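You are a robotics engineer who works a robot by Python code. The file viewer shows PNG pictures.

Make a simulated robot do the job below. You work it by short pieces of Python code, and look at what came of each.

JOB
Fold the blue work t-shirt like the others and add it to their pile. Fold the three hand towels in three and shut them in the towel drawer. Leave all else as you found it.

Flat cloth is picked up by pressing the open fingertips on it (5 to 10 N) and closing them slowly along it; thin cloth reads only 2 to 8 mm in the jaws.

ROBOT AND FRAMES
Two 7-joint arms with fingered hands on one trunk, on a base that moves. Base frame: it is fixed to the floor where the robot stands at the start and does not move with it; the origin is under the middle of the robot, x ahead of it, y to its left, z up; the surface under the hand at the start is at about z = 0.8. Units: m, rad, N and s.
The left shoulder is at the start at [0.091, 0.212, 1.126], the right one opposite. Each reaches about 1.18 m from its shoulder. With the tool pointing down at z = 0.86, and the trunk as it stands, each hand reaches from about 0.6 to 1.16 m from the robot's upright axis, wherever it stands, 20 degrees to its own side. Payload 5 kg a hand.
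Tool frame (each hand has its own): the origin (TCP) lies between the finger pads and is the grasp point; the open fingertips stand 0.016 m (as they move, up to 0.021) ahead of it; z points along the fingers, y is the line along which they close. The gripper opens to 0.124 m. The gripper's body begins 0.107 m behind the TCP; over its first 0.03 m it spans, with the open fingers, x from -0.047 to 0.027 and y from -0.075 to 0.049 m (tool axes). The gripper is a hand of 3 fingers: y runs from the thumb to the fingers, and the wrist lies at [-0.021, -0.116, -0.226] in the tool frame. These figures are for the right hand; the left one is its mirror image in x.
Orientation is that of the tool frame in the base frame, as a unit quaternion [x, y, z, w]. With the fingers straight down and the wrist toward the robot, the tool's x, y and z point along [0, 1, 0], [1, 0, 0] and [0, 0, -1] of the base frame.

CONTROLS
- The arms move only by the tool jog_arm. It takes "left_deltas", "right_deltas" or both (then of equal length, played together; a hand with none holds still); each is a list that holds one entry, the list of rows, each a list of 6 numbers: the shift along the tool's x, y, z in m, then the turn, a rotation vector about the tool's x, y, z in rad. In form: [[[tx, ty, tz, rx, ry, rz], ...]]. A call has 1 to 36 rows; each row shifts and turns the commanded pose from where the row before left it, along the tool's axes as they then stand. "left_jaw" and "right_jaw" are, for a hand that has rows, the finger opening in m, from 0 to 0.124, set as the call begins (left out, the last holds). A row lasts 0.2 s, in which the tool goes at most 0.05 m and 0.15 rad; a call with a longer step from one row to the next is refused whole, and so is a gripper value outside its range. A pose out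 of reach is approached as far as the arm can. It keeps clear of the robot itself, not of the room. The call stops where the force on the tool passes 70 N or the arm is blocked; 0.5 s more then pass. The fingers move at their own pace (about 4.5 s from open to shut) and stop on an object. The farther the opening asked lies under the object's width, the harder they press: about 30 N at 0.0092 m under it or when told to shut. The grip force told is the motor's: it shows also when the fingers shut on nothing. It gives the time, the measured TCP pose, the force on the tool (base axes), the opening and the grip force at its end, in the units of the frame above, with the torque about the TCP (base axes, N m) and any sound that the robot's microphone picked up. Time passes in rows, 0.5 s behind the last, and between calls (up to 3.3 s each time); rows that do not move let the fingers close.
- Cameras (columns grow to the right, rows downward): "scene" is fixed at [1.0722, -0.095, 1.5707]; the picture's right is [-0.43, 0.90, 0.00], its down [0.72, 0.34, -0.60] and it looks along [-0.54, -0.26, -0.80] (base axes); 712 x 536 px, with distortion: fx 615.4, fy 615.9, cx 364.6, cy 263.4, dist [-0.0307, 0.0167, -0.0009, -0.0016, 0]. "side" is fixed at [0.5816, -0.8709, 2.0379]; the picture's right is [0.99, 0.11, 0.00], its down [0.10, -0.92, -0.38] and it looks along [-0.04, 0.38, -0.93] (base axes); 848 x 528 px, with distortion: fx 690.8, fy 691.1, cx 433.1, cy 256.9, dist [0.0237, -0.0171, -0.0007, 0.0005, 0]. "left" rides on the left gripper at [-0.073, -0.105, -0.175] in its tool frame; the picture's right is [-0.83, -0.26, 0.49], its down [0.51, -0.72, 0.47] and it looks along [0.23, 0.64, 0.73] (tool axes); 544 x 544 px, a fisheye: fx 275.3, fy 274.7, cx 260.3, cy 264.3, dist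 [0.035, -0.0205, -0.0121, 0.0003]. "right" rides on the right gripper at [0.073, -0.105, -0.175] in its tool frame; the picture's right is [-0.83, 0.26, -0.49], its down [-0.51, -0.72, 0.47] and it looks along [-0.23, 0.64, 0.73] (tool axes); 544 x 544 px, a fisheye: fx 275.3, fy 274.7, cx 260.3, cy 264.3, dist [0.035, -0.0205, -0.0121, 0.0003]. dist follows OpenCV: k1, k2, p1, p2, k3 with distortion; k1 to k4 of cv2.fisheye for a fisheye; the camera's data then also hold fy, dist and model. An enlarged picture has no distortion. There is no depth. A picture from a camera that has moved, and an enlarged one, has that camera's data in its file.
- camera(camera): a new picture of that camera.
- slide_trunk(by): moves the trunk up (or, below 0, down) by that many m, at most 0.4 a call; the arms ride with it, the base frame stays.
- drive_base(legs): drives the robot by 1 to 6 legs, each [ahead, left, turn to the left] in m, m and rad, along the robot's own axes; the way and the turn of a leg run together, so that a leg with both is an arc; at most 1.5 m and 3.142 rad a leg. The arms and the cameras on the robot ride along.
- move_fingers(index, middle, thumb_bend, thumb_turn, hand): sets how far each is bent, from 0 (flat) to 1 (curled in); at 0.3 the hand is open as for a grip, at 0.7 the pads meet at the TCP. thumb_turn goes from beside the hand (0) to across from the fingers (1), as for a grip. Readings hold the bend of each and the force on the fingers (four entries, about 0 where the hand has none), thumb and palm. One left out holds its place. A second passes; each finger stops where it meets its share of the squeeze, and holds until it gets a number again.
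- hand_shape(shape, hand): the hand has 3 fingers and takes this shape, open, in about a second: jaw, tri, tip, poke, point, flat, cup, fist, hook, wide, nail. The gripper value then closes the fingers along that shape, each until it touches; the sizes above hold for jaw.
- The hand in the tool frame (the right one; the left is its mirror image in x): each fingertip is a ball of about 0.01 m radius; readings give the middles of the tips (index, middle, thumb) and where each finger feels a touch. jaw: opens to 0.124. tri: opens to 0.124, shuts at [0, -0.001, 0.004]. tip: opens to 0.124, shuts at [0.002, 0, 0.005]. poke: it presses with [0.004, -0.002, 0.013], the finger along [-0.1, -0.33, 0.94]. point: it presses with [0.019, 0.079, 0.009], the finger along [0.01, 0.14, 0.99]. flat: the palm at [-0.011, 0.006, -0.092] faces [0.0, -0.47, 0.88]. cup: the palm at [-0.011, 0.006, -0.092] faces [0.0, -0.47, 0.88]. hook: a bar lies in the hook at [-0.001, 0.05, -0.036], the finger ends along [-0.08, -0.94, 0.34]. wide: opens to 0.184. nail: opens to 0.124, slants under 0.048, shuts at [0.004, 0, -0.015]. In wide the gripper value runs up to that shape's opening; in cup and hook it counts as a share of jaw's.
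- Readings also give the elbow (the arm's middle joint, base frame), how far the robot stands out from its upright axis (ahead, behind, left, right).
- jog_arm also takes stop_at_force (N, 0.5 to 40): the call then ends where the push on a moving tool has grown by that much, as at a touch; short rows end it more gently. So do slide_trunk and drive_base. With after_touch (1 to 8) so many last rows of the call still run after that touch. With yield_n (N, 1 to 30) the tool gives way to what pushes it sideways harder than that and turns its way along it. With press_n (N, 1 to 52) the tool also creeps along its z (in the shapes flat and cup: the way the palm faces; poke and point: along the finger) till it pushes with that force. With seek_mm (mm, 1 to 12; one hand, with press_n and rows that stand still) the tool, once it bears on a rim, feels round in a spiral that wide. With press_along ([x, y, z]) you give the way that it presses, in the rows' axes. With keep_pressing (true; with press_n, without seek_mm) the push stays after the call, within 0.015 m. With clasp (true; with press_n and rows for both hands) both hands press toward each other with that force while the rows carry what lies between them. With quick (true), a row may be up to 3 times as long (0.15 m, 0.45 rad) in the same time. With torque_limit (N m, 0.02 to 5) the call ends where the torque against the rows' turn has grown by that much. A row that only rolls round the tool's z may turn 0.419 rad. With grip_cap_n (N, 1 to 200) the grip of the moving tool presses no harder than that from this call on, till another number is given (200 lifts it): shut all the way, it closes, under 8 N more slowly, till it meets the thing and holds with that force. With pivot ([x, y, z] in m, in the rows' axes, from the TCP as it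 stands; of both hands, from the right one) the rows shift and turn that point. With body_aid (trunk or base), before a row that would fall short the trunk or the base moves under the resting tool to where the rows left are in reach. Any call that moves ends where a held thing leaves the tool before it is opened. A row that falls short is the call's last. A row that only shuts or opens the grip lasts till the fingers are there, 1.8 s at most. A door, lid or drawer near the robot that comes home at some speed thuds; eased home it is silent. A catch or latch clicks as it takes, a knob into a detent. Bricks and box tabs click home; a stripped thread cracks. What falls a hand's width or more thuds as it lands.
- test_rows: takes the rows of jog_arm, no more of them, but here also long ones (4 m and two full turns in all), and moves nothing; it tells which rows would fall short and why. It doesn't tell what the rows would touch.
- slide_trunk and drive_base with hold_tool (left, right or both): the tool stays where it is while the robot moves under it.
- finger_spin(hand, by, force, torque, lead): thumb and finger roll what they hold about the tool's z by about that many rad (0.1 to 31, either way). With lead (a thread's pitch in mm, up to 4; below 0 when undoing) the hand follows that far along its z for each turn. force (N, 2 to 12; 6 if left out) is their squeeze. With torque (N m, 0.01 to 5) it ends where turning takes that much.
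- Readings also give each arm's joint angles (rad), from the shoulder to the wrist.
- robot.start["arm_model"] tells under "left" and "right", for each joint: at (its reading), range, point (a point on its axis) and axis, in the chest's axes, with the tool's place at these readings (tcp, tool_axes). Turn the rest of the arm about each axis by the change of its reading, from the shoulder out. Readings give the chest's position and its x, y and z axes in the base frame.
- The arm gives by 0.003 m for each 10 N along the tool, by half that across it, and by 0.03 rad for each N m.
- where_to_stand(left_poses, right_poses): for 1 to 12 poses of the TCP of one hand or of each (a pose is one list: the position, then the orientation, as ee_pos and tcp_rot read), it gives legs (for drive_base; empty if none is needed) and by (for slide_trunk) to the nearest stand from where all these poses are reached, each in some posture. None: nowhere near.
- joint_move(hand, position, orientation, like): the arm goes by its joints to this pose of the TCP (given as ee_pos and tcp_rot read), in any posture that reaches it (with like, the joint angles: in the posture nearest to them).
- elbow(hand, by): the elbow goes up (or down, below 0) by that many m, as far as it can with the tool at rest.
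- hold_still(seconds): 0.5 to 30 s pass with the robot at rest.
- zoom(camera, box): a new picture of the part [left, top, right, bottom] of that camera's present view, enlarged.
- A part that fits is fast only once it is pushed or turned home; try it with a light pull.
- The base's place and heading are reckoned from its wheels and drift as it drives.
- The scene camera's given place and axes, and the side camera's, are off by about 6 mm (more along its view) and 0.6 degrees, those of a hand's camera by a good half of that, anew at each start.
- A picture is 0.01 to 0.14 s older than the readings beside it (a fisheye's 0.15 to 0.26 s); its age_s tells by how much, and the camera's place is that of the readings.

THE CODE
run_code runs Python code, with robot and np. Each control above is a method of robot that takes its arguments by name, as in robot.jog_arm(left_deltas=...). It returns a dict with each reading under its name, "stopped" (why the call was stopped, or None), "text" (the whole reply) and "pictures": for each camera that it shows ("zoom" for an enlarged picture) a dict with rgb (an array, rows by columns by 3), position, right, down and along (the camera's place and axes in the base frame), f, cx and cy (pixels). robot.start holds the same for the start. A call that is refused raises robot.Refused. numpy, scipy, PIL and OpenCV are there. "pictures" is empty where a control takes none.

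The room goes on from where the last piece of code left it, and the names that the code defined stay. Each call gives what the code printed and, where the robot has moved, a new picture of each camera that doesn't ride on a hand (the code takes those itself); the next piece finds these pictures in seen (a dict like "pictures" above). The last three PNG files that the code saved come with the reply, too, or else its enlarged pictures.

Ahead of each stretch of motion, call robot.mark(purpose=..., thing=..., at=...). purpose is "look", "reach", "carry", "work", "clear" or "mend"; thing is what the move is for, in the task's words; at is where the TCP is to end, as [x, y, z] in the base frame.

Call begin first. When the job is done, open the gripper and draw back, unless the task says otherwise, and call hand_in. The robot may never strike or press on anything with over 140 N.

Request:
begin()

```text
The code runs in /workdir/runs/start0.
clock: 0.0
left_ee_pos: [0.8149, -0.0076, 0.9927]
left_tcp_rot: [0.708, 0.707, 0.0, -0.001]
left_force: [0.0, 0.0, 0.0]
left_wrist_torque: [0.0, 0.0, 0.0]
left_grip_width: 0.1237
left_grasp_force: 0.0
left_shape: jaw
left_bend: [0.3, 0.3, 0.3, 0.97]
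left_finger forces: [0.0, 0.0, 0.1, 0.0, 0.1, 0.0]
left_fingertips: [[-0.009, 0.0704, 0.0044], [0.016, 0.0723, 0.0049], [0.0004, -0.0718, 0.0021]]
left_joint angles: [1.969, 0.447, -1.114, 1.749, 0.84, -1.695, 1.073]
left_elbow: [0.5308, 0.3889, 1.0529]
right_ee_pos: [0.4931, -0.5809, 0.9715]
right_tcp_rot: [0.706, 0.708, -0.001, 0.003]
right_force: [0.0, 0.0, 0.0]
right_wrist_torque: [0.0, 0.0, 0.0]
right_grip_width: 0.1237
right_grasp_force: 0.0
right_shape: jaw
right_bend: [0.3, 0.3, 0.3, 0.97]
right_finger forces: [0.1, 0.0, 0.1, 0.1, 0.0, 0.1]
right_fingertips: [[0.009, 0.0711, 0.0036], [-0.0166, 0.0718, 0.0048], [-0.0002, -0.0722, 0.0018]]
right_joint angles: [0.819, 2.452, -0.789, 2.185, -0.604, 0.204, 2.74]
right_elbow: [0.0389, -0.5362, 1.4752]
trunk travel left (down, up): [-0.316, 0.247]
robot x, y, heading: [0.0012, 0.0, -0.001]
stands out: [0.91, 0.29, 0.48, 0.69]
chest position: [0.075, 0.0001, 1.1367]
chest axes: [[0.8271, 0.0001, -0.5621], [-0.0001, 1.0, 0.0], [0.5621, 0.0001, 0.8271]]
at 0 s; pictures: scene, side
```

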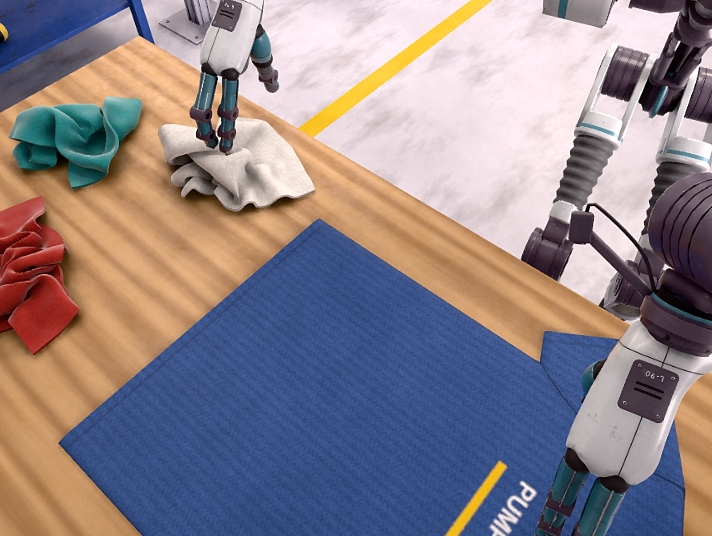

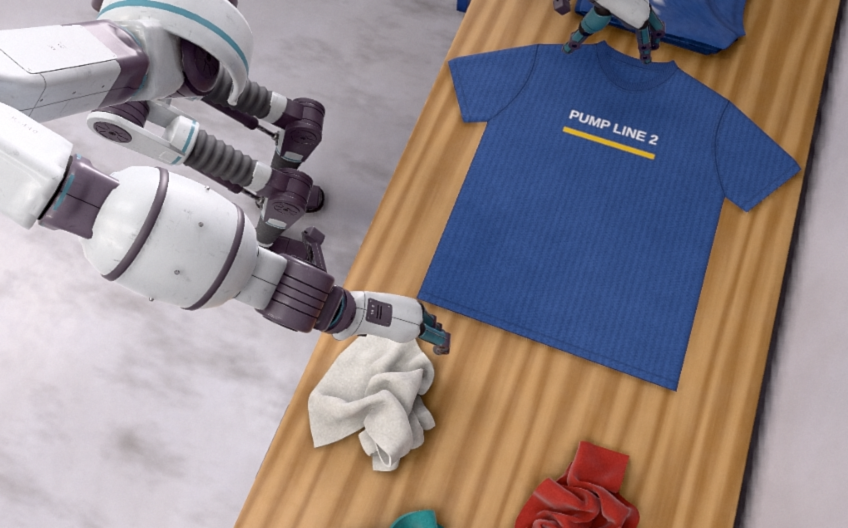

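```python
import numpy as np, cv2
from PIL import Image
print(robot.start.keys())
print(robot.start['arm_model'])
for c in ['left','right']:
    r=robot.camera(camera=c)
    p=r['pictures'][c]
    print({k:v for k,v in p.items() if k!='rgb'})
    Image.fromarray(p['rgb']).resize((1088,1088),Image.LANCZOS).save(f'{c}0.png')
for c,p in robot.start['pictures'].items():
    print(c,{k:v for k,v in p.items() if k!='rgb'})
```

```text
dict_keys(['stopped', 'text', 'clock', 'left_ee_pos', 'left_tcp_rot', 'left_force', 'left_wrist_torque', 'left_grip_width', 'left_grasp_force', 'left_shape', 'left_bend', 'left_finger forces', 'left_fingertips', 'left_joint angles', 'left_elbow', 'right_ee_pos', 'right_tcp_rot', 'right_force', 'right_wrist_torque', 'right_grip_width', 'right_grasp_force', 'right_shape', 'right_bend', 'right_finger forces', 'right_fingertips', 'right_joint angles', 'right_elbow', 'trunk travel left (down, up)', 'robot x, y, heading', 'stands out', 'chest position', 'chest axes', 'pictures', 'arm_model'])
{'left': {'at': [1.96943, 0.44593, -1.11335, 1.74882, 0.8402, -1.69506, 1.0739], 'range': [[-1.15192, 2.96706], [-0.40143, 2.56563], [-2.56563, 2.56563], [0.03491, 2.51327], [-2.86234, 2.86234], [-2.00713, 2.00713], [-3.00197, 3.00197]], 'point': [[0.02, 0.1279, 0.0], [0.02, 0.2117, 0.0], [0.1393, 0.2736, 0.0503], [0.4244, 0.389, 0.1875], [0.4599, 0.2757, 0.2722], [0.4705, 0.0136, 0.4182], [0.5225, 0.0136, 0.4005]], 'axis': [[0.0, -1.0, 0.0], [-0.3882, 0.0, 0.9216], [-0.8315, -0.4313, -0.3502], [0.5238, -0.3984, -0.7529], [-0.0351, 0.873, -0.4864], [-0.2843, -0.4753, -0.8326], [-0.9463, 0.0, 0.3232]], 'slides': [False, False, False, False, False, False, False], 'tcp': [0.6929, -0.0077, 0.2966], 'tool_axes': [[0.0005, 1.0, 0.0015], [0.8276, -0.0013, 0.5613], [0.5613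, 0.001, -0.8276]]}, 'right': {'at': [0.81786, 2.45184, -0.78924, 2.18498, -0.60441, 0.20438, 2.73947], 'range': [[-1.15192, 2.96706], [-0.40143, 2.56563], [-2.56563, 2.56563], [0.03491, 2.51327], [-2.86234, 2.86234], [-2.00713, 2.00713], [-3.00197, 3.00197]], 'point': [[0.02, -0.128, 0.0], [0.02, -0.2117, 0.0], [-0.0608, -0.3031, 0.0757], [-0.2201, -0.5359, 0.2597], [-0.0803, -0.5773, 0.2601], [0.2162, -0.6015, 0.2192], [0.2683, -0.6016, 0.2016]], 'axis': [[0.0, -1.0, 0.0], [-0.6838, 0.0, -0.7297], [-0.5628, -0.6364, 0.5274], [0.1582, 0.5434, 0.8245], [0.9874, -0.0807, -0.1363], [0.1259, 0.9219, 0.3663], [0.9473, -0.0021, -0.3202]], 'slides': [False, False, False, False, False, False, False], 'tcp': [0.4389, -0.5809, 0.0982], 'tool_axes': [[0.0006, 1.0, -0.0048], [0.8259, 0.0022, 0.5638], [0.5638, -0.0043, -0.8259]]}}
{'position': array([ 0.7091, -0.081 ,  1.1675]), 'right': array([-0.2622, -0.8297, -0.4928]), 'down': array([-0.722 ,  0.5075, -0.4703]), 'along': array([ 0.6403,  0.2324, -0.7321]), 'f': 275.3, 'cx': 260.3, 'cy': 264.3, 'fy': 274.7, 'dist': array([ 0.035 , -0.0205, -0.0121,  0.0003]), 'model': 'fisheye', 'age_s': 0.24}
{'position': array([ 0.3878, -0.5077,  1.1454]), 'right': array([ 0.2635, -0.827 ,  0.4966]), 'down': array([-0.7188, -0.5117, -0.4707]), 'along': array([ 0.6434, -0.2328, -0.7292]), 'f': 275.3, 'cx': 260.3, 'cy': 264.3, 'fy': 274.7, 'dist': array([ 0.035 , -0.0205, -0.0121,  0.0003]), 'model': 'fisheye', 'age_s': 0.254}
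scene {'position': array([ 1.0722, -0.095 ,  1.5707]), 'right': array([-0.4284,  0.9036,  0.    ]), 'down': array([ 0.7237,  0.3431, -0.5988]), 'along': array([-0.5411, -0.2565, -0.8009]), 'f': 615.4, 'cx': 364.6, 'cy': 263.4, 'fy': 615.9, 'dist': array([-0.0307,  0.0167, -0.0009, -0.0016,  0.    ]), 'model': 'radial', 'age_s': 0.036}
right {'position': array([ 0.3878, -0.5077,  1.1454]), 'right': array([ 0.2635, -0.827 ,  0.4966]), 'down': array([-0.7188, -0.5117, -0.4707]), 'along': array([ 0.6434, -0.2328, -0.7292]), 'f': 275.3, 'cx': 260.3, 'cy': 264.3, 'fy': 274.7, 'dist': array([ 0.035 , -0.0205, -0.0121,  0.0003]), 'model': 'fisheye', 'age_s': 0.254}
left {'position': array([ 0.7091, -0.081 ,  1.1675]), 'right': array([-0.2622, -0.8297, -0.4928]), 'down': array([-0.722 ,  0.5075, -0.4703]), 'along': array([ 0.6403,  0.2324, -0.7321]), 'f': 275.3, 'cx': 260.3, 'cy': 264.3, 'fy': 274.7, 'dist': array([ 0.035 , -0.0205, -0.0121,  0.0003]), 'model': 'fisheye', 'age_s': 0.24}
side {'position': array([ 0.5816, -0.8709,  2.0379]), 'right': array([0.9942, 0.1076, 0.    ]), 'down': array([ 0.0996, -0.9201, -0.3788]), 'along': array([-0.0408,  0.3766, -0.9255]), 'f': 690.8, 'cx': 433.1, 'cy': 256.9, 'fy': 691.1, 'dist': array([ 0.0237, -0.0171, -0.0007,  0.0005,  0.    ]), 'model': 'radial', 'age_s': 0.031}
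at 0 s; pictures: left0.png, right0.png
```

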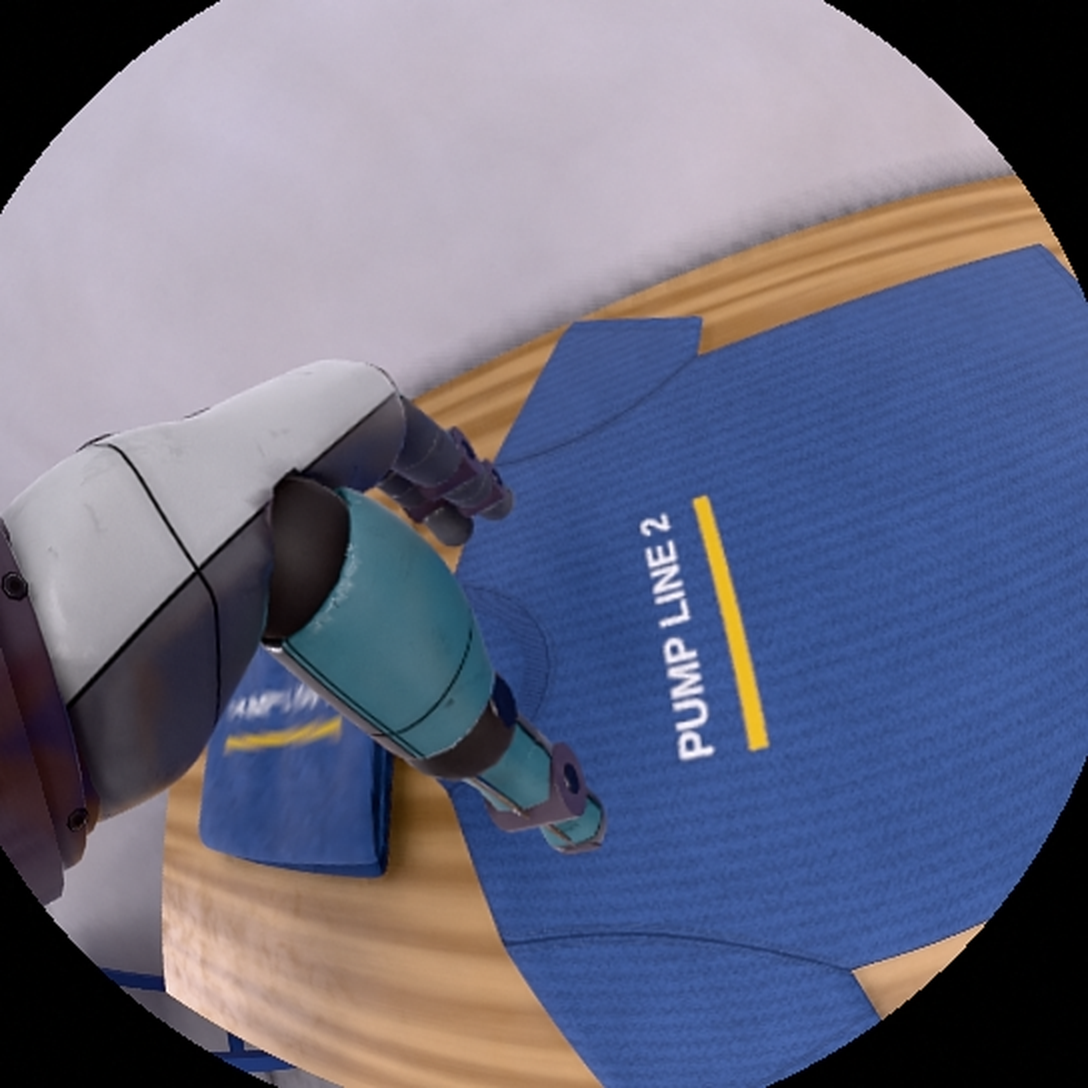

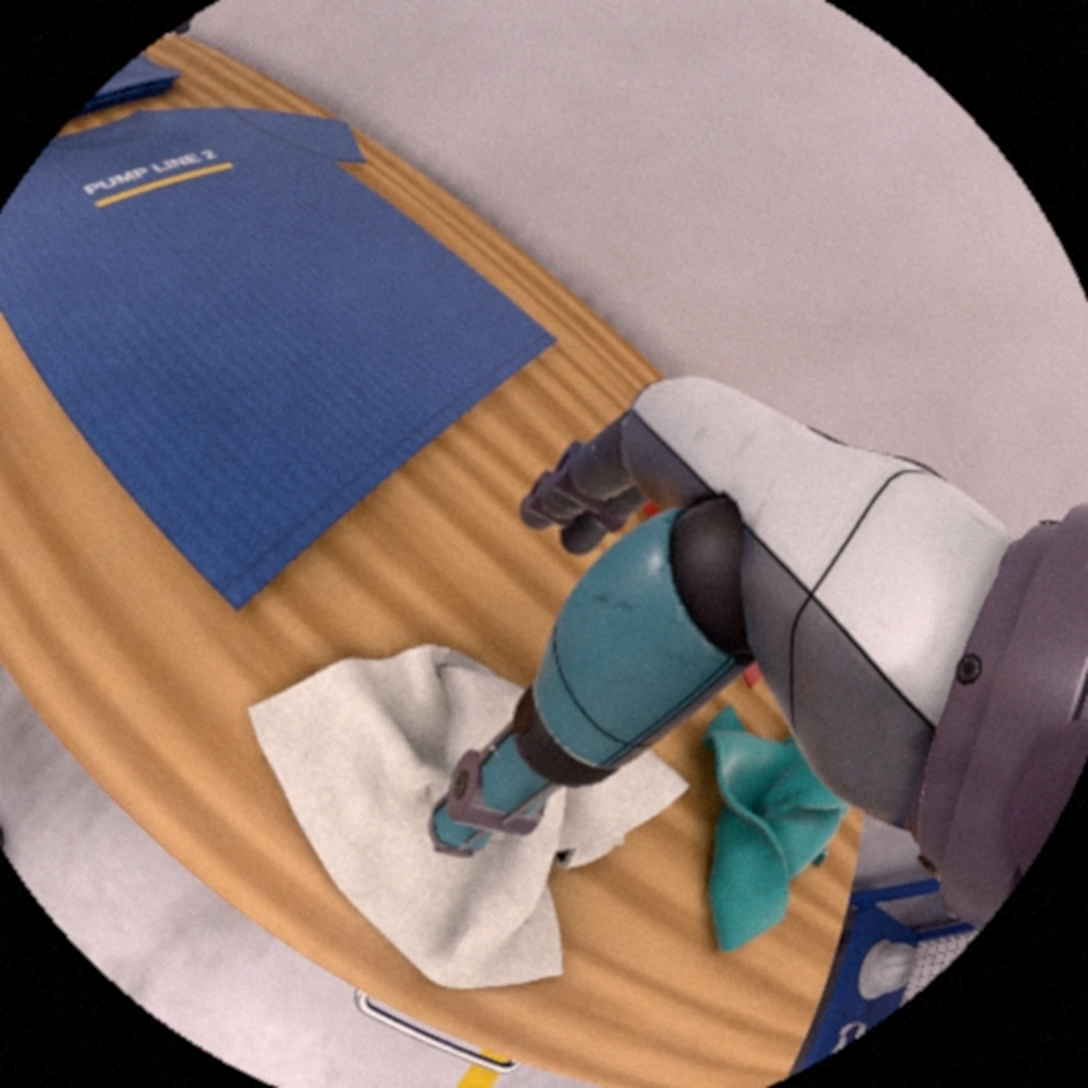

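```python
from scipy.spatial.transform import Rotation as Rot
def proj(p,P):
    P=np.asarray(P,float); sh=P.shape[:-1]; P=P.reshape(-1,3)
    d=P-p['position']
    X=d@p['right'];Y=d@p['down'];Z=d@p['along']
    fx=p['f'];fy=p.get('fy',fx)
    m=p.get('model',None)
    if m=='fisheye':
        r=np.hypot(X,Y);th=np.arctan2(r,Z);k=p['dist']
        td=th*(1+k[0]*th**2+k[1]*th**4+k[2]*th**6+k[3]*th**8)
        s=td/np.maximum(r,1e-9);x=X*s;y=Y*s
        bad=th>1.25
    else:
        x=X/np.maximum(Z,1e-6);y=Y/np.maximum(Z,1e-6);bad=(Z<=0)|(np.hypot(x,y)>1.2)
        if m=='radial':
            k1,k2,p1,p2,k3=p['dist'];r2=x*x+y*y;q=1+k1*r2+k2*r2**2+k3*r2**3
            x,y=x*q+2*p1*x*y+p2*(r2+2*x*x),y*q+p1*(r2+2*y*y)+2*p2*x*y
    u=fx*x+p['cx'];v=fy*y+p['cy']
    u[bad]=-1e4;v[bad]=-1e4
    return np.stack([u,v],-1).reshape(sh+(2,))
def ray(p,uv):
    uv=np.asarray(uv,float).reshape(-1,1,2)
    K=np.array([[p['f'],0,p['cx']],[0,p.get('fy',p['f']),p['cy']],[0,0,1]])
    m=p.get('model',None)
    if m=='fisheye':
        x=(uv[:,0,0]-p['cx'])/K[0,0];y=(uv[:,0,1]-p['cy'])/K[1,1];td=np.hypot(x,y);th=td.copy();k=p['dist']
        for _ in range(30):
            f=th*(1+k[0]*th**2+k[1]*th**4+k[2]*th**6+k[3]*th**8)-td
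            g=1+3*k[0]*th**2+5*k[1]*th**4+7*k[2]*th**6+9*k[3]*th**8
            th=th-f/g
        s=np.sin(th)/np.maximum(td,1e-9);d=np.stack([x*s,y*s,np.cos(th)],1)
    else:
        n=cv2.undistortPoints(uv,K,np.array(p['dist'],float) if m=='radial' else None)[:,0]
        d=np.c_[n,np.ones(len(n))]
    D=d@np.array([p['right'],p['down'],p['along']])
    return D/np.linalg.norm(D,axis=1,keepdims=True)
def unproj(p,uv,z=0.8):
    D=ray(p,uv);t=(z-p['position'][2])/D[:,2]
    return p['position']+D*t[:,None]
def tri(obs):
    A=np.zeros((3,3));b=np.zeros(3);ds=[]
    for p,uv in obs:
        d=ray(p,uv)[0];M=np.eye(3)-np.outer(d,d);A+=M;b+=M@p['position'];ds.append((M,p['position']))
    X=np.linalg.solve(A,b)
    return X,[float(np.linalg.norm(M@(X-c))) for M,c in ds]
def ortho_base(p,xr=(0.1,1.4),yr=(-1.3,0.7),z=0.8,s=600):
    # picture: up = +x, left = +y
    H=int((xr[1]-xr[0])*s);W=int((yr[1]-yr[0])*s)
    yy,xx=np.meshgrid(yr[1]-np.arange(W)/s,xr[1]-np.arange(H)/s)
    uv=proj(p,np.stack([xx,yy,np.full_like(xx,z)],-1)).astype(np.float32)
    im=cv2.remap(p['rgb'],uv[...,0],uv[...,1],cv2.INTER_CUBIC)
    for x in np.arange(np.ceil(xr[0]*10)/10,xr[1],0.1):
        v=int((xr[1]-x)*s);cv2.line(im,(0,v),(W,v),(255,255,255),1) if False else None
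        cv2.putText(im,f'{x:.1f}',(2,v+4),0,0.4,(255,255,0),1)
        for y in np.arange(np.ceil(yr[0]*10)/10,yr[1],0.1):
            u=int((yr[1]-y)*s);cv2.drawMarker(im,(u,v),(255,255,0),cv2.MARKER_CROSS,6,1)
    for y in np.arange(np.ceil(yr[0]*10)/10,yr[1],0.1):
        u=int((yr[1]-y)*s);cv2.putText(im,f'{y:.1f}',(u-14,12),0,0.4,(255,255,0),1)
    return im
P0=robot.start['pictures']
np.set_printoptions(precision=4,suppress=True)
for c in ['side','left','right']:
    Image.fromarray(ortho_base(P0[c])).save(f'o_{c}.png')
Image.fromarray(ortho_base(P0['scene'])).save('o_scene.png')
# shirt hem corners
print(tri([(P0['scene'],(319,219)),(P0['side'],(418,299)),(P0['right'],(119,304.5))]))
print(tri([(P0['scene'],(59,443)),(P0['side'],(677,390)),(P0['right'],(278,170)),(P0['left'],(520,122))]))
for c in ['side','left','right']:
    Image.fromarray(ortho_base(P0[c])).save(f'o_{c}.png')
```

```text
(array([ 0.5061, -0.4547,  0.8007]), [0.007442639473986617, 0.002145903102222033, 0.005642953583087232])
(array([ 0.9819, -0.5771,  0.8086]), [0.007224213493424805, 0.0037153718234476264, 0.004825114009509369, 0.009547893220524952])
at 0 s; pictures: o_side.png, o_left.png, o_right.png
```

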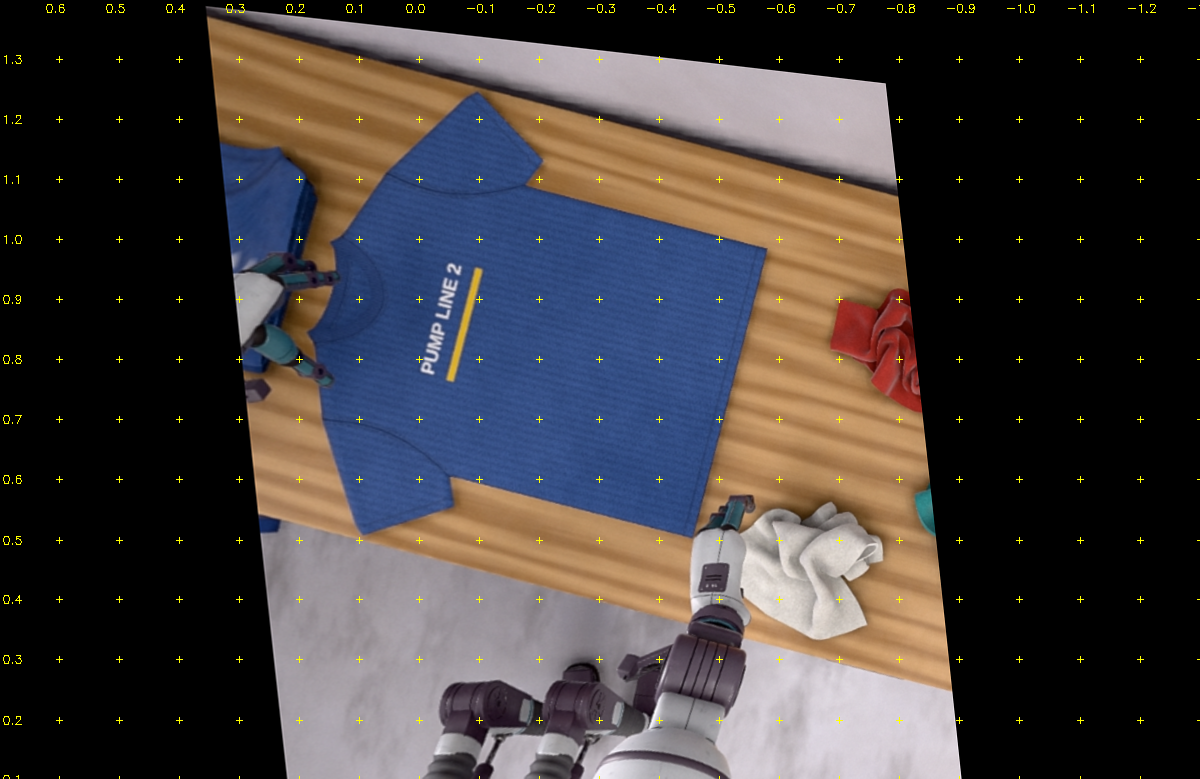

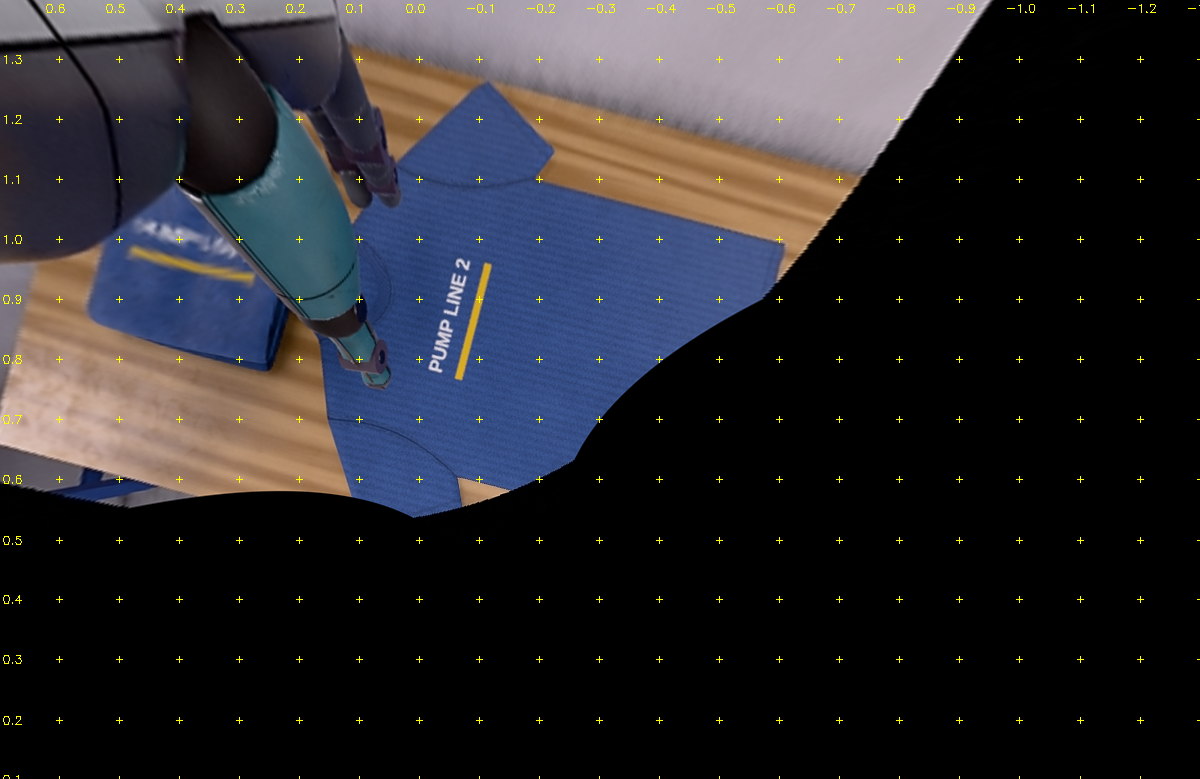

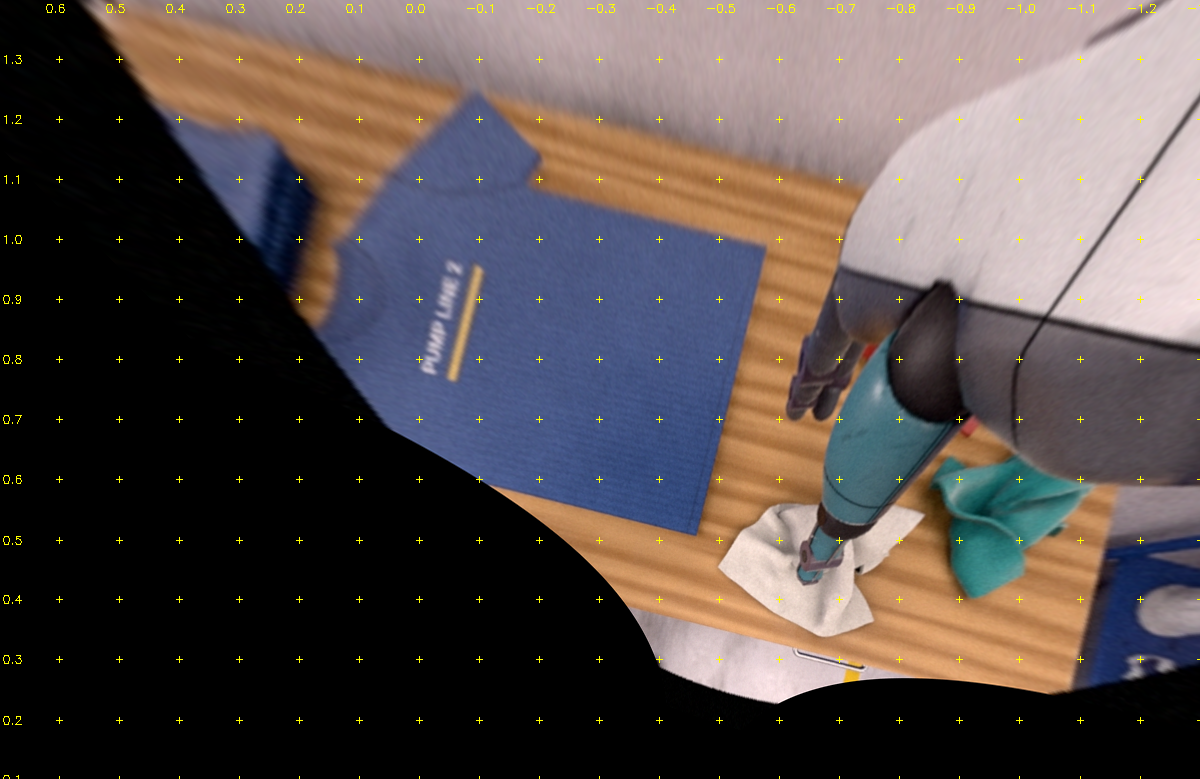

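```python
def zoom(c,box,name=None):
    r=robot.zoom(camera=c,box=list(box));p=r['pictures']['zoom']
    if name: Image.fromarray(p['rgb']).save(name)
    return p
z1=zoom('side',(600,0,780,100),'z1.png');print({k:v for k,v in z1.items() if k!='rgb'},z1['rgb'].shape)
z2=zoom('left',(80,310,230,460),'z2.png')
z3=zoom('right',(20,0,120,100),'z3.png')
```

```text
{'position': array([ 0.5816, -0.8709,  2.0379]), 'right': array([0.9942, 0.1076, 0.    ]), 'down': array([ 0.0996, -0.9201, -0.3788]), 'along': array([-0.0408,  0.3766, -0.9255]), 'f': 3281.8, 'cx': -789.1, 'cy': 1240.0, 'age_s': 0.031} (527, 848, 3)
at 0 s; pictures: z1.png, z2.png, z3.png
```

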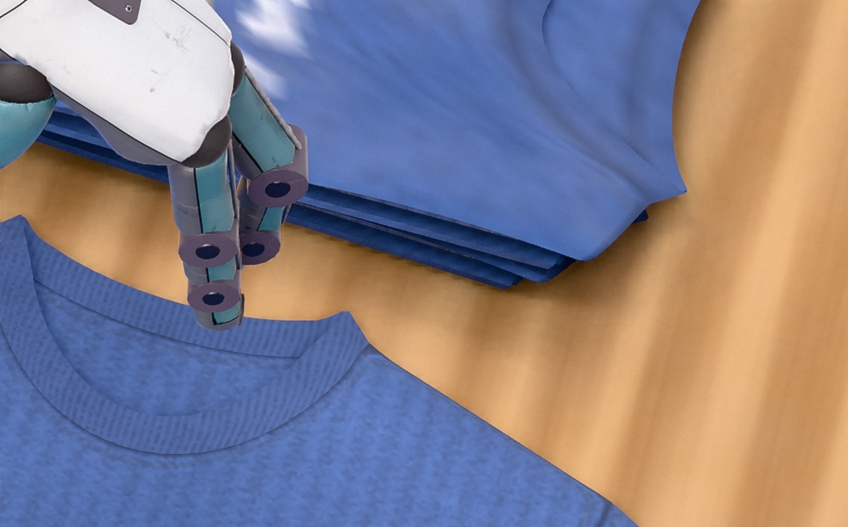

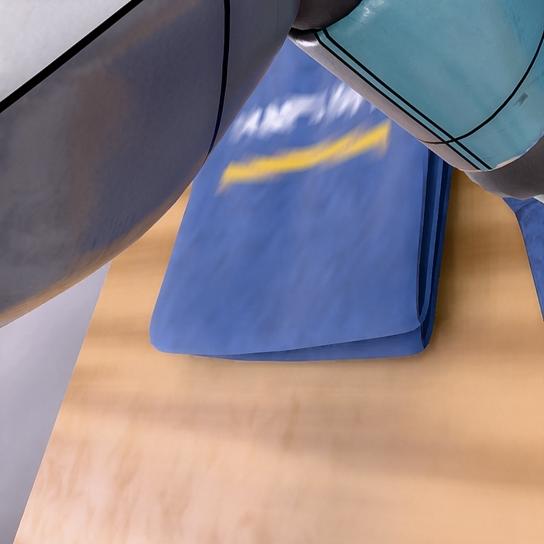

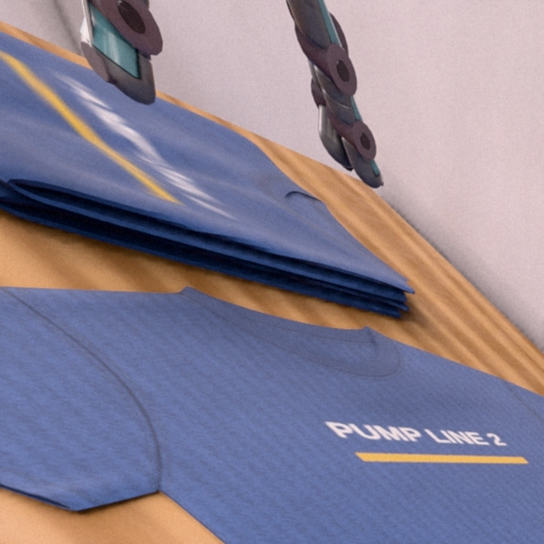

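```python
S=robot.start
def pose(h,s=None):
    s=s or S
    return np.array(s[h+'_ee_pos']),Rot.from_quat(s[h+'_tcp_rot'])
def tips(h,s=None):
    s=s or S
    p,R=pose(h,s);return p+R.apply(np.array(s[h+'_fingertips']))
def drawtips(p,hs=('left','right'),s=None):
    im=p['rgb'].copy()
    for h in hs:
        T=tips(h,s);uv=proj(p,T)
        for t,q in zip(T,uv):
            r=0.01*p['f']/((t-p['position'])@p['along'])
            if abs(q[0])<5000: cv2.circle(im,(int(q[0]),int(q[1])),max(1,int(abs(r))),(255,255,0),1)
    return im
a=zoom('side',(545,0,685,87));b=zoom('side',(370,285,510,372));c=zoom('scene',(175,60,305,160))
Image.fromarray(drawtips(a)).save('a.png');Image.fromarray(drawtips(b)).save('b.png');Image.fromarray(drawtips(c)).save('c.png')
for p,h in((a,'left'),(b,'right'),(c,'right')): print(proj(p,tips(h)))
print(S['text'])
```

```text
[[614.6884 379.9052]
 [619.9248 315.1712]
 [150.1604 308.3123]]
[[ 438.4252  316.112 ]
 [ 431.2894  411.8587]
 [-105.3618  293.0209]]
[[226.2456 454.2256]
 [145.2624 431.0206]
 [473.2855 135.6851]]
clock: 0.0
left_ee_pos: [0.8149, -0.0076, 0.9927]
left_tcp_rot: [0.708, 0.707, 0.0, -0.001]
left_force: [0.0, 0.0, 0.0]
left_wrist_torque: [0.0, 0.0, 0.0]
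left_grip_width: 0.1237
left_grasp_force: 0.0
left_shape: jaw
left_bend: [0.3, 0.3, 0.3, 0.97]
left_finger forces: [0.0, 0.0, 0.1, 0.0, 0.1, 0.0]
left_fingertips: [[-0.009, 0.0704, 0.0044], [0.016, 0.0723, 0.0049], [0.0004, -0.0718, 0.0021]]
left_joint angles: [1.969, 0.447, -1.114, 1.749, 0.84, -1.695, 1.073]
left_elbow: [0.5308, 0.3889, 1.0529]
right_ee_pos: [0.4931, -0.5809, 0.9715]
right_tcp_rot: [0.706, 0.708, -0.001, 0.003]
right_force: [0.0, 0.0, 0.0]
right_wrist_torque: [0.0, 0.0, 0.0]
right_grip_width: 0.1237
right_grasp_force: 0.0
right_shape: jaw
right_bend: [0.3, 0.3, 0.3, 0.97]
right_finger forces: [0.1, 0.0, 0.1, 0.1, 0.0, 0.1]
right_fingertips: [[0.009, 0.0711, 0.0036], [-0.0166, 0.0718, 0.0048], [-0.0002, -0.0722, 0.0018]]
right_joint angles: [0.819, 2.452, -0.789, 2.185, -0.604, 0.204, 2.74]
right_elbow: [0.0389, -0.5362, 1.4752]
trunk travel left (down, up): [-0.316, 0.247]
robot x, y, heading: [0.0012, 0.0, -0.001]
stands out: [0.91, 0.29, 0.48, 0.69]
chest position: [0.075, 0.0001, 1.1367]
chest axes: [[0.8271, 0.0001, -0.5621], [-0.0001, 1.0, 0.0], [0.5621, 0.0001, 0.8271]]
at 0 s; pictures: a.png, b.png, c.png
```

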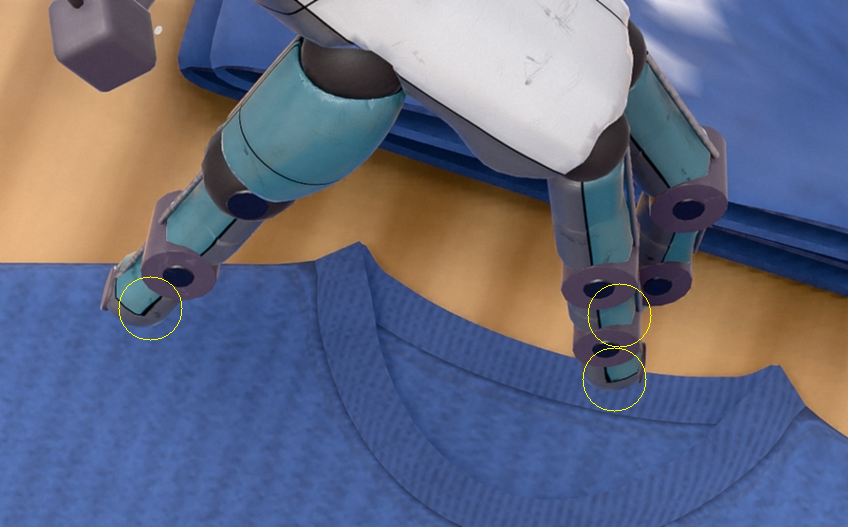

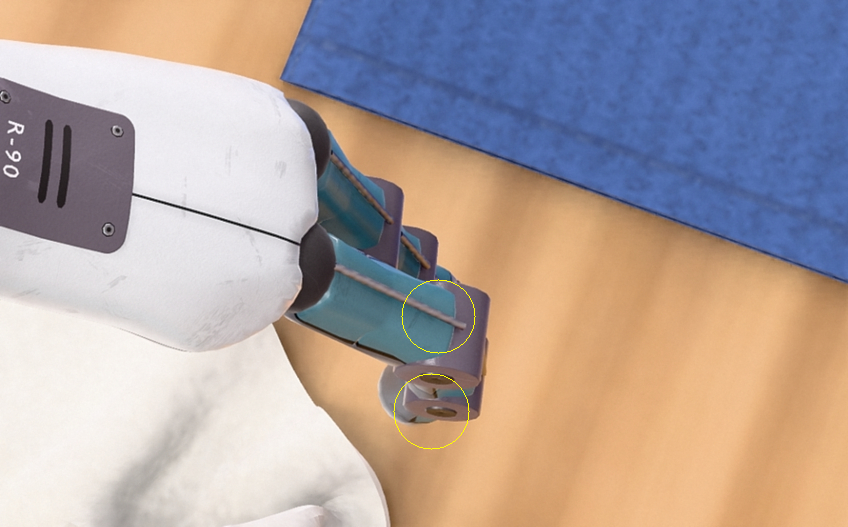

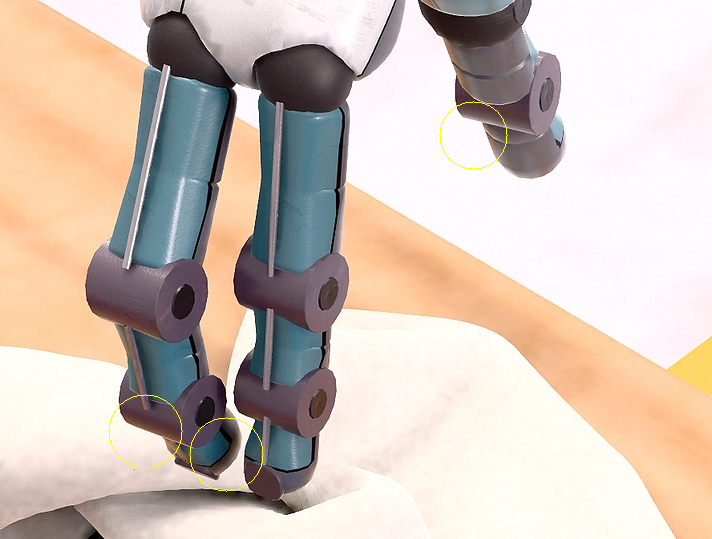

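```python
from scipy.optimize import least_squares
def o2w(c,r): return np.array([1.4-r/600,0.7-c/600,0.8])
obs=[]
def addo(cam,d):
    for k,v in d.items(): obs.append((cam,k,ray(P0[cam],proj(P0[cam],o2w(*v)))[0]))
addo('side',dict(hf=(767,249),fst=(478,92),fsb=(543,160),fa=(526,186),nst=(363,534),nsb=(454,506),na=(451,476),yf=(478,268),yn=(450,380)))
addo('left',dict(hf=(785,244),fst=(488,82),fsb=(554,151),fa=(537,179),na=(458,478),yf=(487,264),yn=(459,379)))
addo('right',dict(hn=(696,535),hf=(767,246),fst=(477,91),fsb=(542,157),fa=(527,186),yf=(479,266),yn=(452,380)))
obs.append(('side','hn',ray(b,(281,79))[0]))
for k,v in dict(hn=(319,219),hf=(59,443),na=(540,361),nsb=(544,332),yn=(502,463)).items(): obs.append(('scene',k,ray(P0['scene'],v)[0]))
tobs=[('side','left',0,ray(a,(610,358))[0]),('side','left',2,ray(a,(140,295))[0]),('side','right',1,ray(b,(413,390))[0]),
 ('scene','right',0,ray(c,(282,465))[0]),('scene','right',1,ray(c,(205,445))[0]),('scene','right',2,ray(c,(532,145))[0]),
 ('left','left',0,ray(P0['left'],(492/2,497/2))[0]),('left','left',1,ray(P0['left'],(453/2,523/2))[0]),('left','left',2,ray(P0['left'],(577/2,824/2))[0]),
 ('right','right',0,ray(P0['right'],(542/2,509/2))[0]),('right','right',1,ray(P0['right'],(581/2,532/2))[0]),('right','right',2,ray(P0['right'],(457/2,826/2))[0])]
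cams=['side','scene','left','right'];keys=sorted({o[1] for o in obs})
def res(x):
    C={k:x[6*i:6*i+6] for i,k in enumerate(cams)};ho={'left':x[24:27],'right':x[27:30]};z=x[30];F={k:np.r_[x[31+2*i:33+2*i],z] for i,k in enumerate(keys)}
    r=[]
    def e(cam,X,d,s):
        pos=P0[cam]['position']+C[cam][:3]+(ho[cam] if cam in ho else 0);dd=Rot.from_rotvec(C[cam][3:]).apply(d);w=X-pos
        r.extend(np.cross(w,dd)/s)
    for cam,k,d in obs: e(cam,F[k],d,0.0015)
    for cam,h,i,d in tobs: e(cam,tips(h)[i]+ho[h],d,0.002)
    for k in cams:
        f=1 if k in('side','scene') else 0.55
        r.extend(C[k][:3]/(0.006*f));r.extend(C[k][3:]/(0.009*f))
    r.extend(x[24:30]/0.003);r.append((z-0.802)/0.01)
    return np.array(r)
x0=np.zeros(31+2*len(keys));x0[30]=0.8;x0[31::2]=0.8
sol=least_squares(res,x0);x=sol.x
print(np.sqrt(np.mean(sol.fun**2)),x[:24].reshape(4,6),x[24:31])
FE={k:x[31+2*i:33+2*i] for i,k in enumerate(keys)};print(FE)
CORR={k:x[6*i:6*i+6].copy() for i,k in enumerate(cams)}
# hand-camera corrections in tool axes
HC={h:(pose(h)[1].inv().apply(CORR[h][:3]),pose(h)[1].inv().apply(CORR[h][3:])) for h in('left','right')}
def fix(p,cam,s=None):
    q=dict(p)
    if cam in HC:
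        R=pose(cam,s)[1];dt=R.apply(HC[cam][0]);dr=R.apply(HC[cam][1])
    else: dt,dr=CORR[cam][:3],CORR[cam][3:]
    Rr=Rot.from_rotvec(dr);q['position']=p['position']+dt
    for k in('right','down','along'): q[k]=Rr.apply(p[k])
    return q
d=FE['hf']-FE['hn'];print(np.degrees(np.arctan2(d[1],d[0])),np.linalg.norm(d))
ps=fix(P0['side'],'side');E=unproj(ps,[(470,0),(235,527),(840,0),(738,527)],x[30]);print(E)
for i in(0,2):
    d=E[i]-E[i+1];print(np.degrees(np.arctan2(d[1],d[0]))-90)
```

```text
0.4130931465762386 [[ 0.0036  0.0002 -0.0003 -0.0041 -0.0006  0.002 ]
 [ 0.0018 -0.0042 -0.001  -0.0098 -0.0003  0.0058]
 [ 0.0024  0.0018 -0.0053  0.0012  0.002   0.0045]
 [ 0.0019 -0.0013  0.0008 -0.0011 -0.0027 -0.0066]] [-0.0003  0.0004 -0.0008 -0.001   0.0006  0.0007  0.8068]
{'fa': array([ 1.0885, -0.1863]), 'fsb': array([ 1.1327, -0.2132]), 'fst': array([ 1.2438, -0.1065]), 'hf': array([ 0.9864, -0.5838]), 'hn': array([ 0.5087, -0.4622]), 'na': array([ 0.6083, -0.0619]), 'nsb': array([ 0.5595, -0.0687]), 'nst': array([0.5129, 0.0814]), 'yf': array([ 0.9531, -0.1074]), 'yn': array([ 0.7672, -0.0627])}
-14.273355643864479 0.4929654696175421
[[ 0.5448  0.2533  0.8068]
 [ 0.2577 -0.8908  0.8068]
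 [ 1.3681  0.3401  0.8068]
 [ 1.0836 -0.7989  0.8068]]
-14.085288933869379
-14.02589261282597
at 0 s; pictures: none, as the robot has not moved
```

```python
TH=np.radians(-14.15);RT=Rot.from_rotvec([0,0,TH]);ZT=0.806
def T2B(p): return RT.apply(np.asarray(p,float))
def B2T(p): return RT.inv().apply(np.asarray(p,float))
def ortho(p,ur=(0.35,1.35),vr=(-1.05,0.9),z=None,s=600,grid=0.1,dots=True):
    z=ZT if z is None else z
    H=int(round((ur[1]-ur[0])*s));W=int(round((vr[1]-vr[0])*s))
    vv,uu=np.meshgrid(vr[1]-np.arange(W)/s,ur[1]-np.arange(H)/s)
    Pw=T2B(np.stack([uu,vv,np.full_like(uu,z)],-1).reshape(-1,3)).reshape(H,W,3)
    uv=proj(p,Pw).astype(np.float32)
    im=cv2.remap(p['rgb'],uv[...,0],uv[...,1],cv2.INTER_CUBIC)
    if dots:
        us=np.arange(np.ceil(ur[0]/grid-1e-6)*grid,ur[1],grid);vs=np.arange(np.ceil(vr[0]/grid-1e-6)*grid,vr[1],grid)
        for u in us:
            r=int(round((ur[1]-u)*s));cv2.putText(im,f'{u:.2f}',(2,r+4),0,0.4,(255,255,0),1)
            for v in vs: cv2.drawMarker(im,(int(round((vr[1]-v)*s)),r),(255,255,0),cv2.MARKER_CROSS,6,1)
        for v in vs: cv2.putText(im,f'{v:.2f}',(int((vr[1]-v)*s)-16,12),0,0.4,(255,255,0),1)
    return im
def save(im,n): Image.fromarray(im).save(n)
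for k,v in FE.items(): print(k,B2T(np.r_[v,0])[:2])
print(B2T(E))
save(ortho(ps,(0.4,1.3),(-0.45,0.65),s=1000),'a.png')
pl=fix(P0['left'],'left');pr=fix(P0['right'],'right')
zl=fix(z2,'left');zs=fix(z1,'side');zr=fix(z3,'right')
# top corner of the pile (collar corner, shoulder corner)
print('collar corner',B2T(tri([(zs,(686,192)),(zr,(414,292))])[0]),tri([(zs,(686,192)),(zr,(414,292))])[1])
a_=fix(a,'side')
print('near right corner',B2T(tri([(a_,(212,62)),(zl,(420,326))])[0]),tri([(a_,(212,62)),(zl,(420,326))])[1])
save(ortho(pl,(0.6,1.2),(0.35,0.9),z=0.84,s=1200,grid=0.05),'b.png')
save(ortho(ps,(0.6,1.2),(0.35,0.9),z=0.84,s=1200,grid=0.05),'c.png')
```

```text
fa [1.1011 0.0854]
fsb [1.1505 0.0701]
fst [1.2321 0.2008]
hf [ 1.0992 -0.3249]
hn [ 0.6062 -0.3238]
na [0.605  0.0887]
nsb [0.5594 0.0702]
nst [0.4774 0.2043]
yf [0.9505 0.1289]
yn [0.7592 0.1268]
[[ 0.4664  0.3788  0.8068]
 [ 0.4677 -0.8008  0.8068]
 [ 1.2435  0.6643  0.8068]
 [ 1.246  -0.5097  0.8068]]
collar corner [1.0668 0.4882 0.8111] [0.00448796925899952, 0.004487969258999351]
near right corner [0.7073 0.4255 0.8169] [0.0014240141231617212, 0.0014240141231617067]
at 0 s; pictures: a.png, b.png, c.png
```

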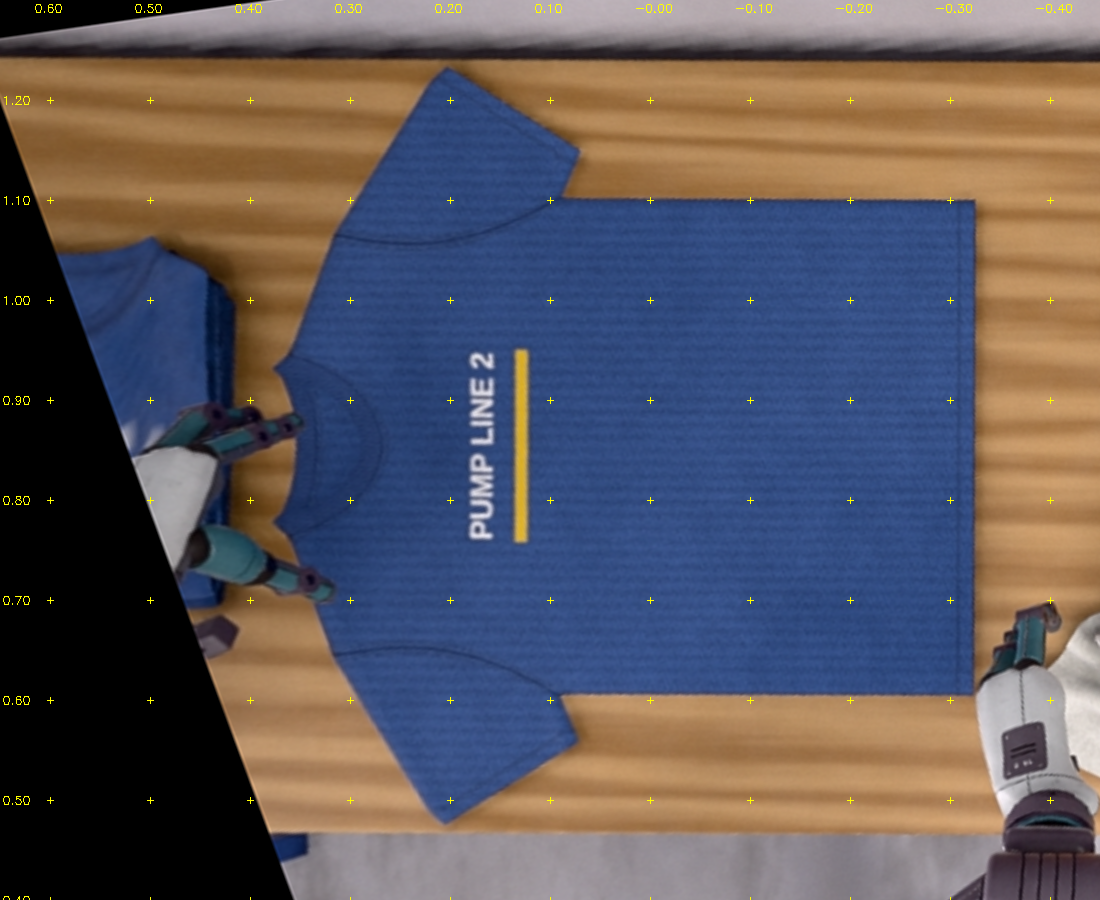

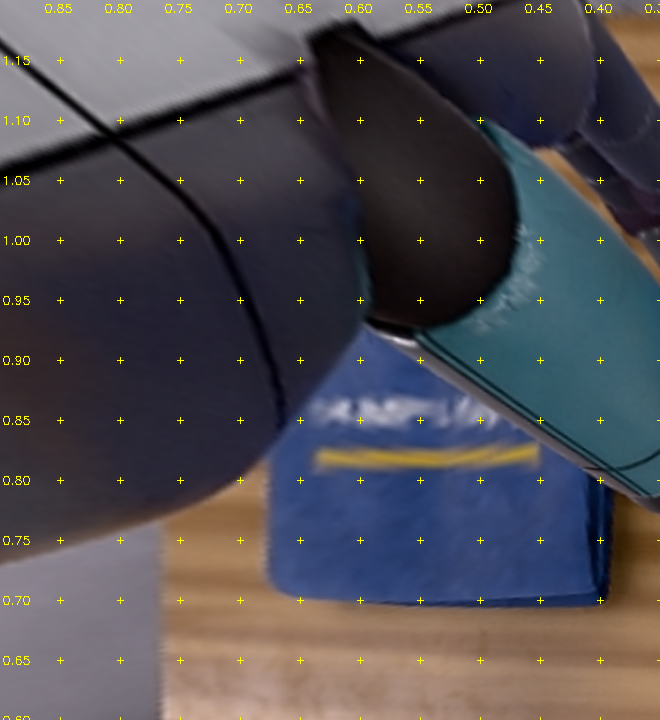

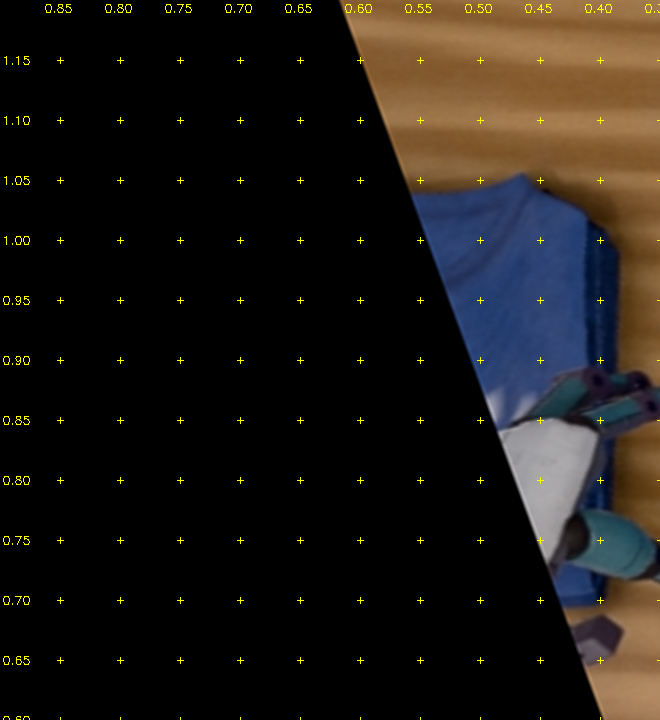

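```python
q1=zoom('left',(20,420,180,544),'a.png')
q2=zoom('right',(150,440,330,544),'b.png')
q3=zoom('scene',(0,0,300,225),'c.png')
print('side blue thing on floor',B2T(unproj(ps,[(458,12),(465,12),(458,0)],0.0)),B2T(unproj(ps,[(458,12)],0.1)))
print('post',B2T(unproj(fix(P0['scene'],'scene'),[(158,22),(195,43)],0.0)))
print('wheel',unproj(ps,[(318,200)],0.05))
```

```text
side blue thing on floor [[0.2375 1.0185 0.    ]
 [0.2618 1.0276 0.    ]
 [0.2186 1.0712 0.    ]] [[0.2641 0.9341 0.1   ]]
post [[-0.2959 -2.2223  0.    ]
 [-0.293  -1.9605  0.    ]]
wheel [[0.1086 0.0835 0.05  ]]
at 0 s; pictures: a.png, b.png, c.png
```

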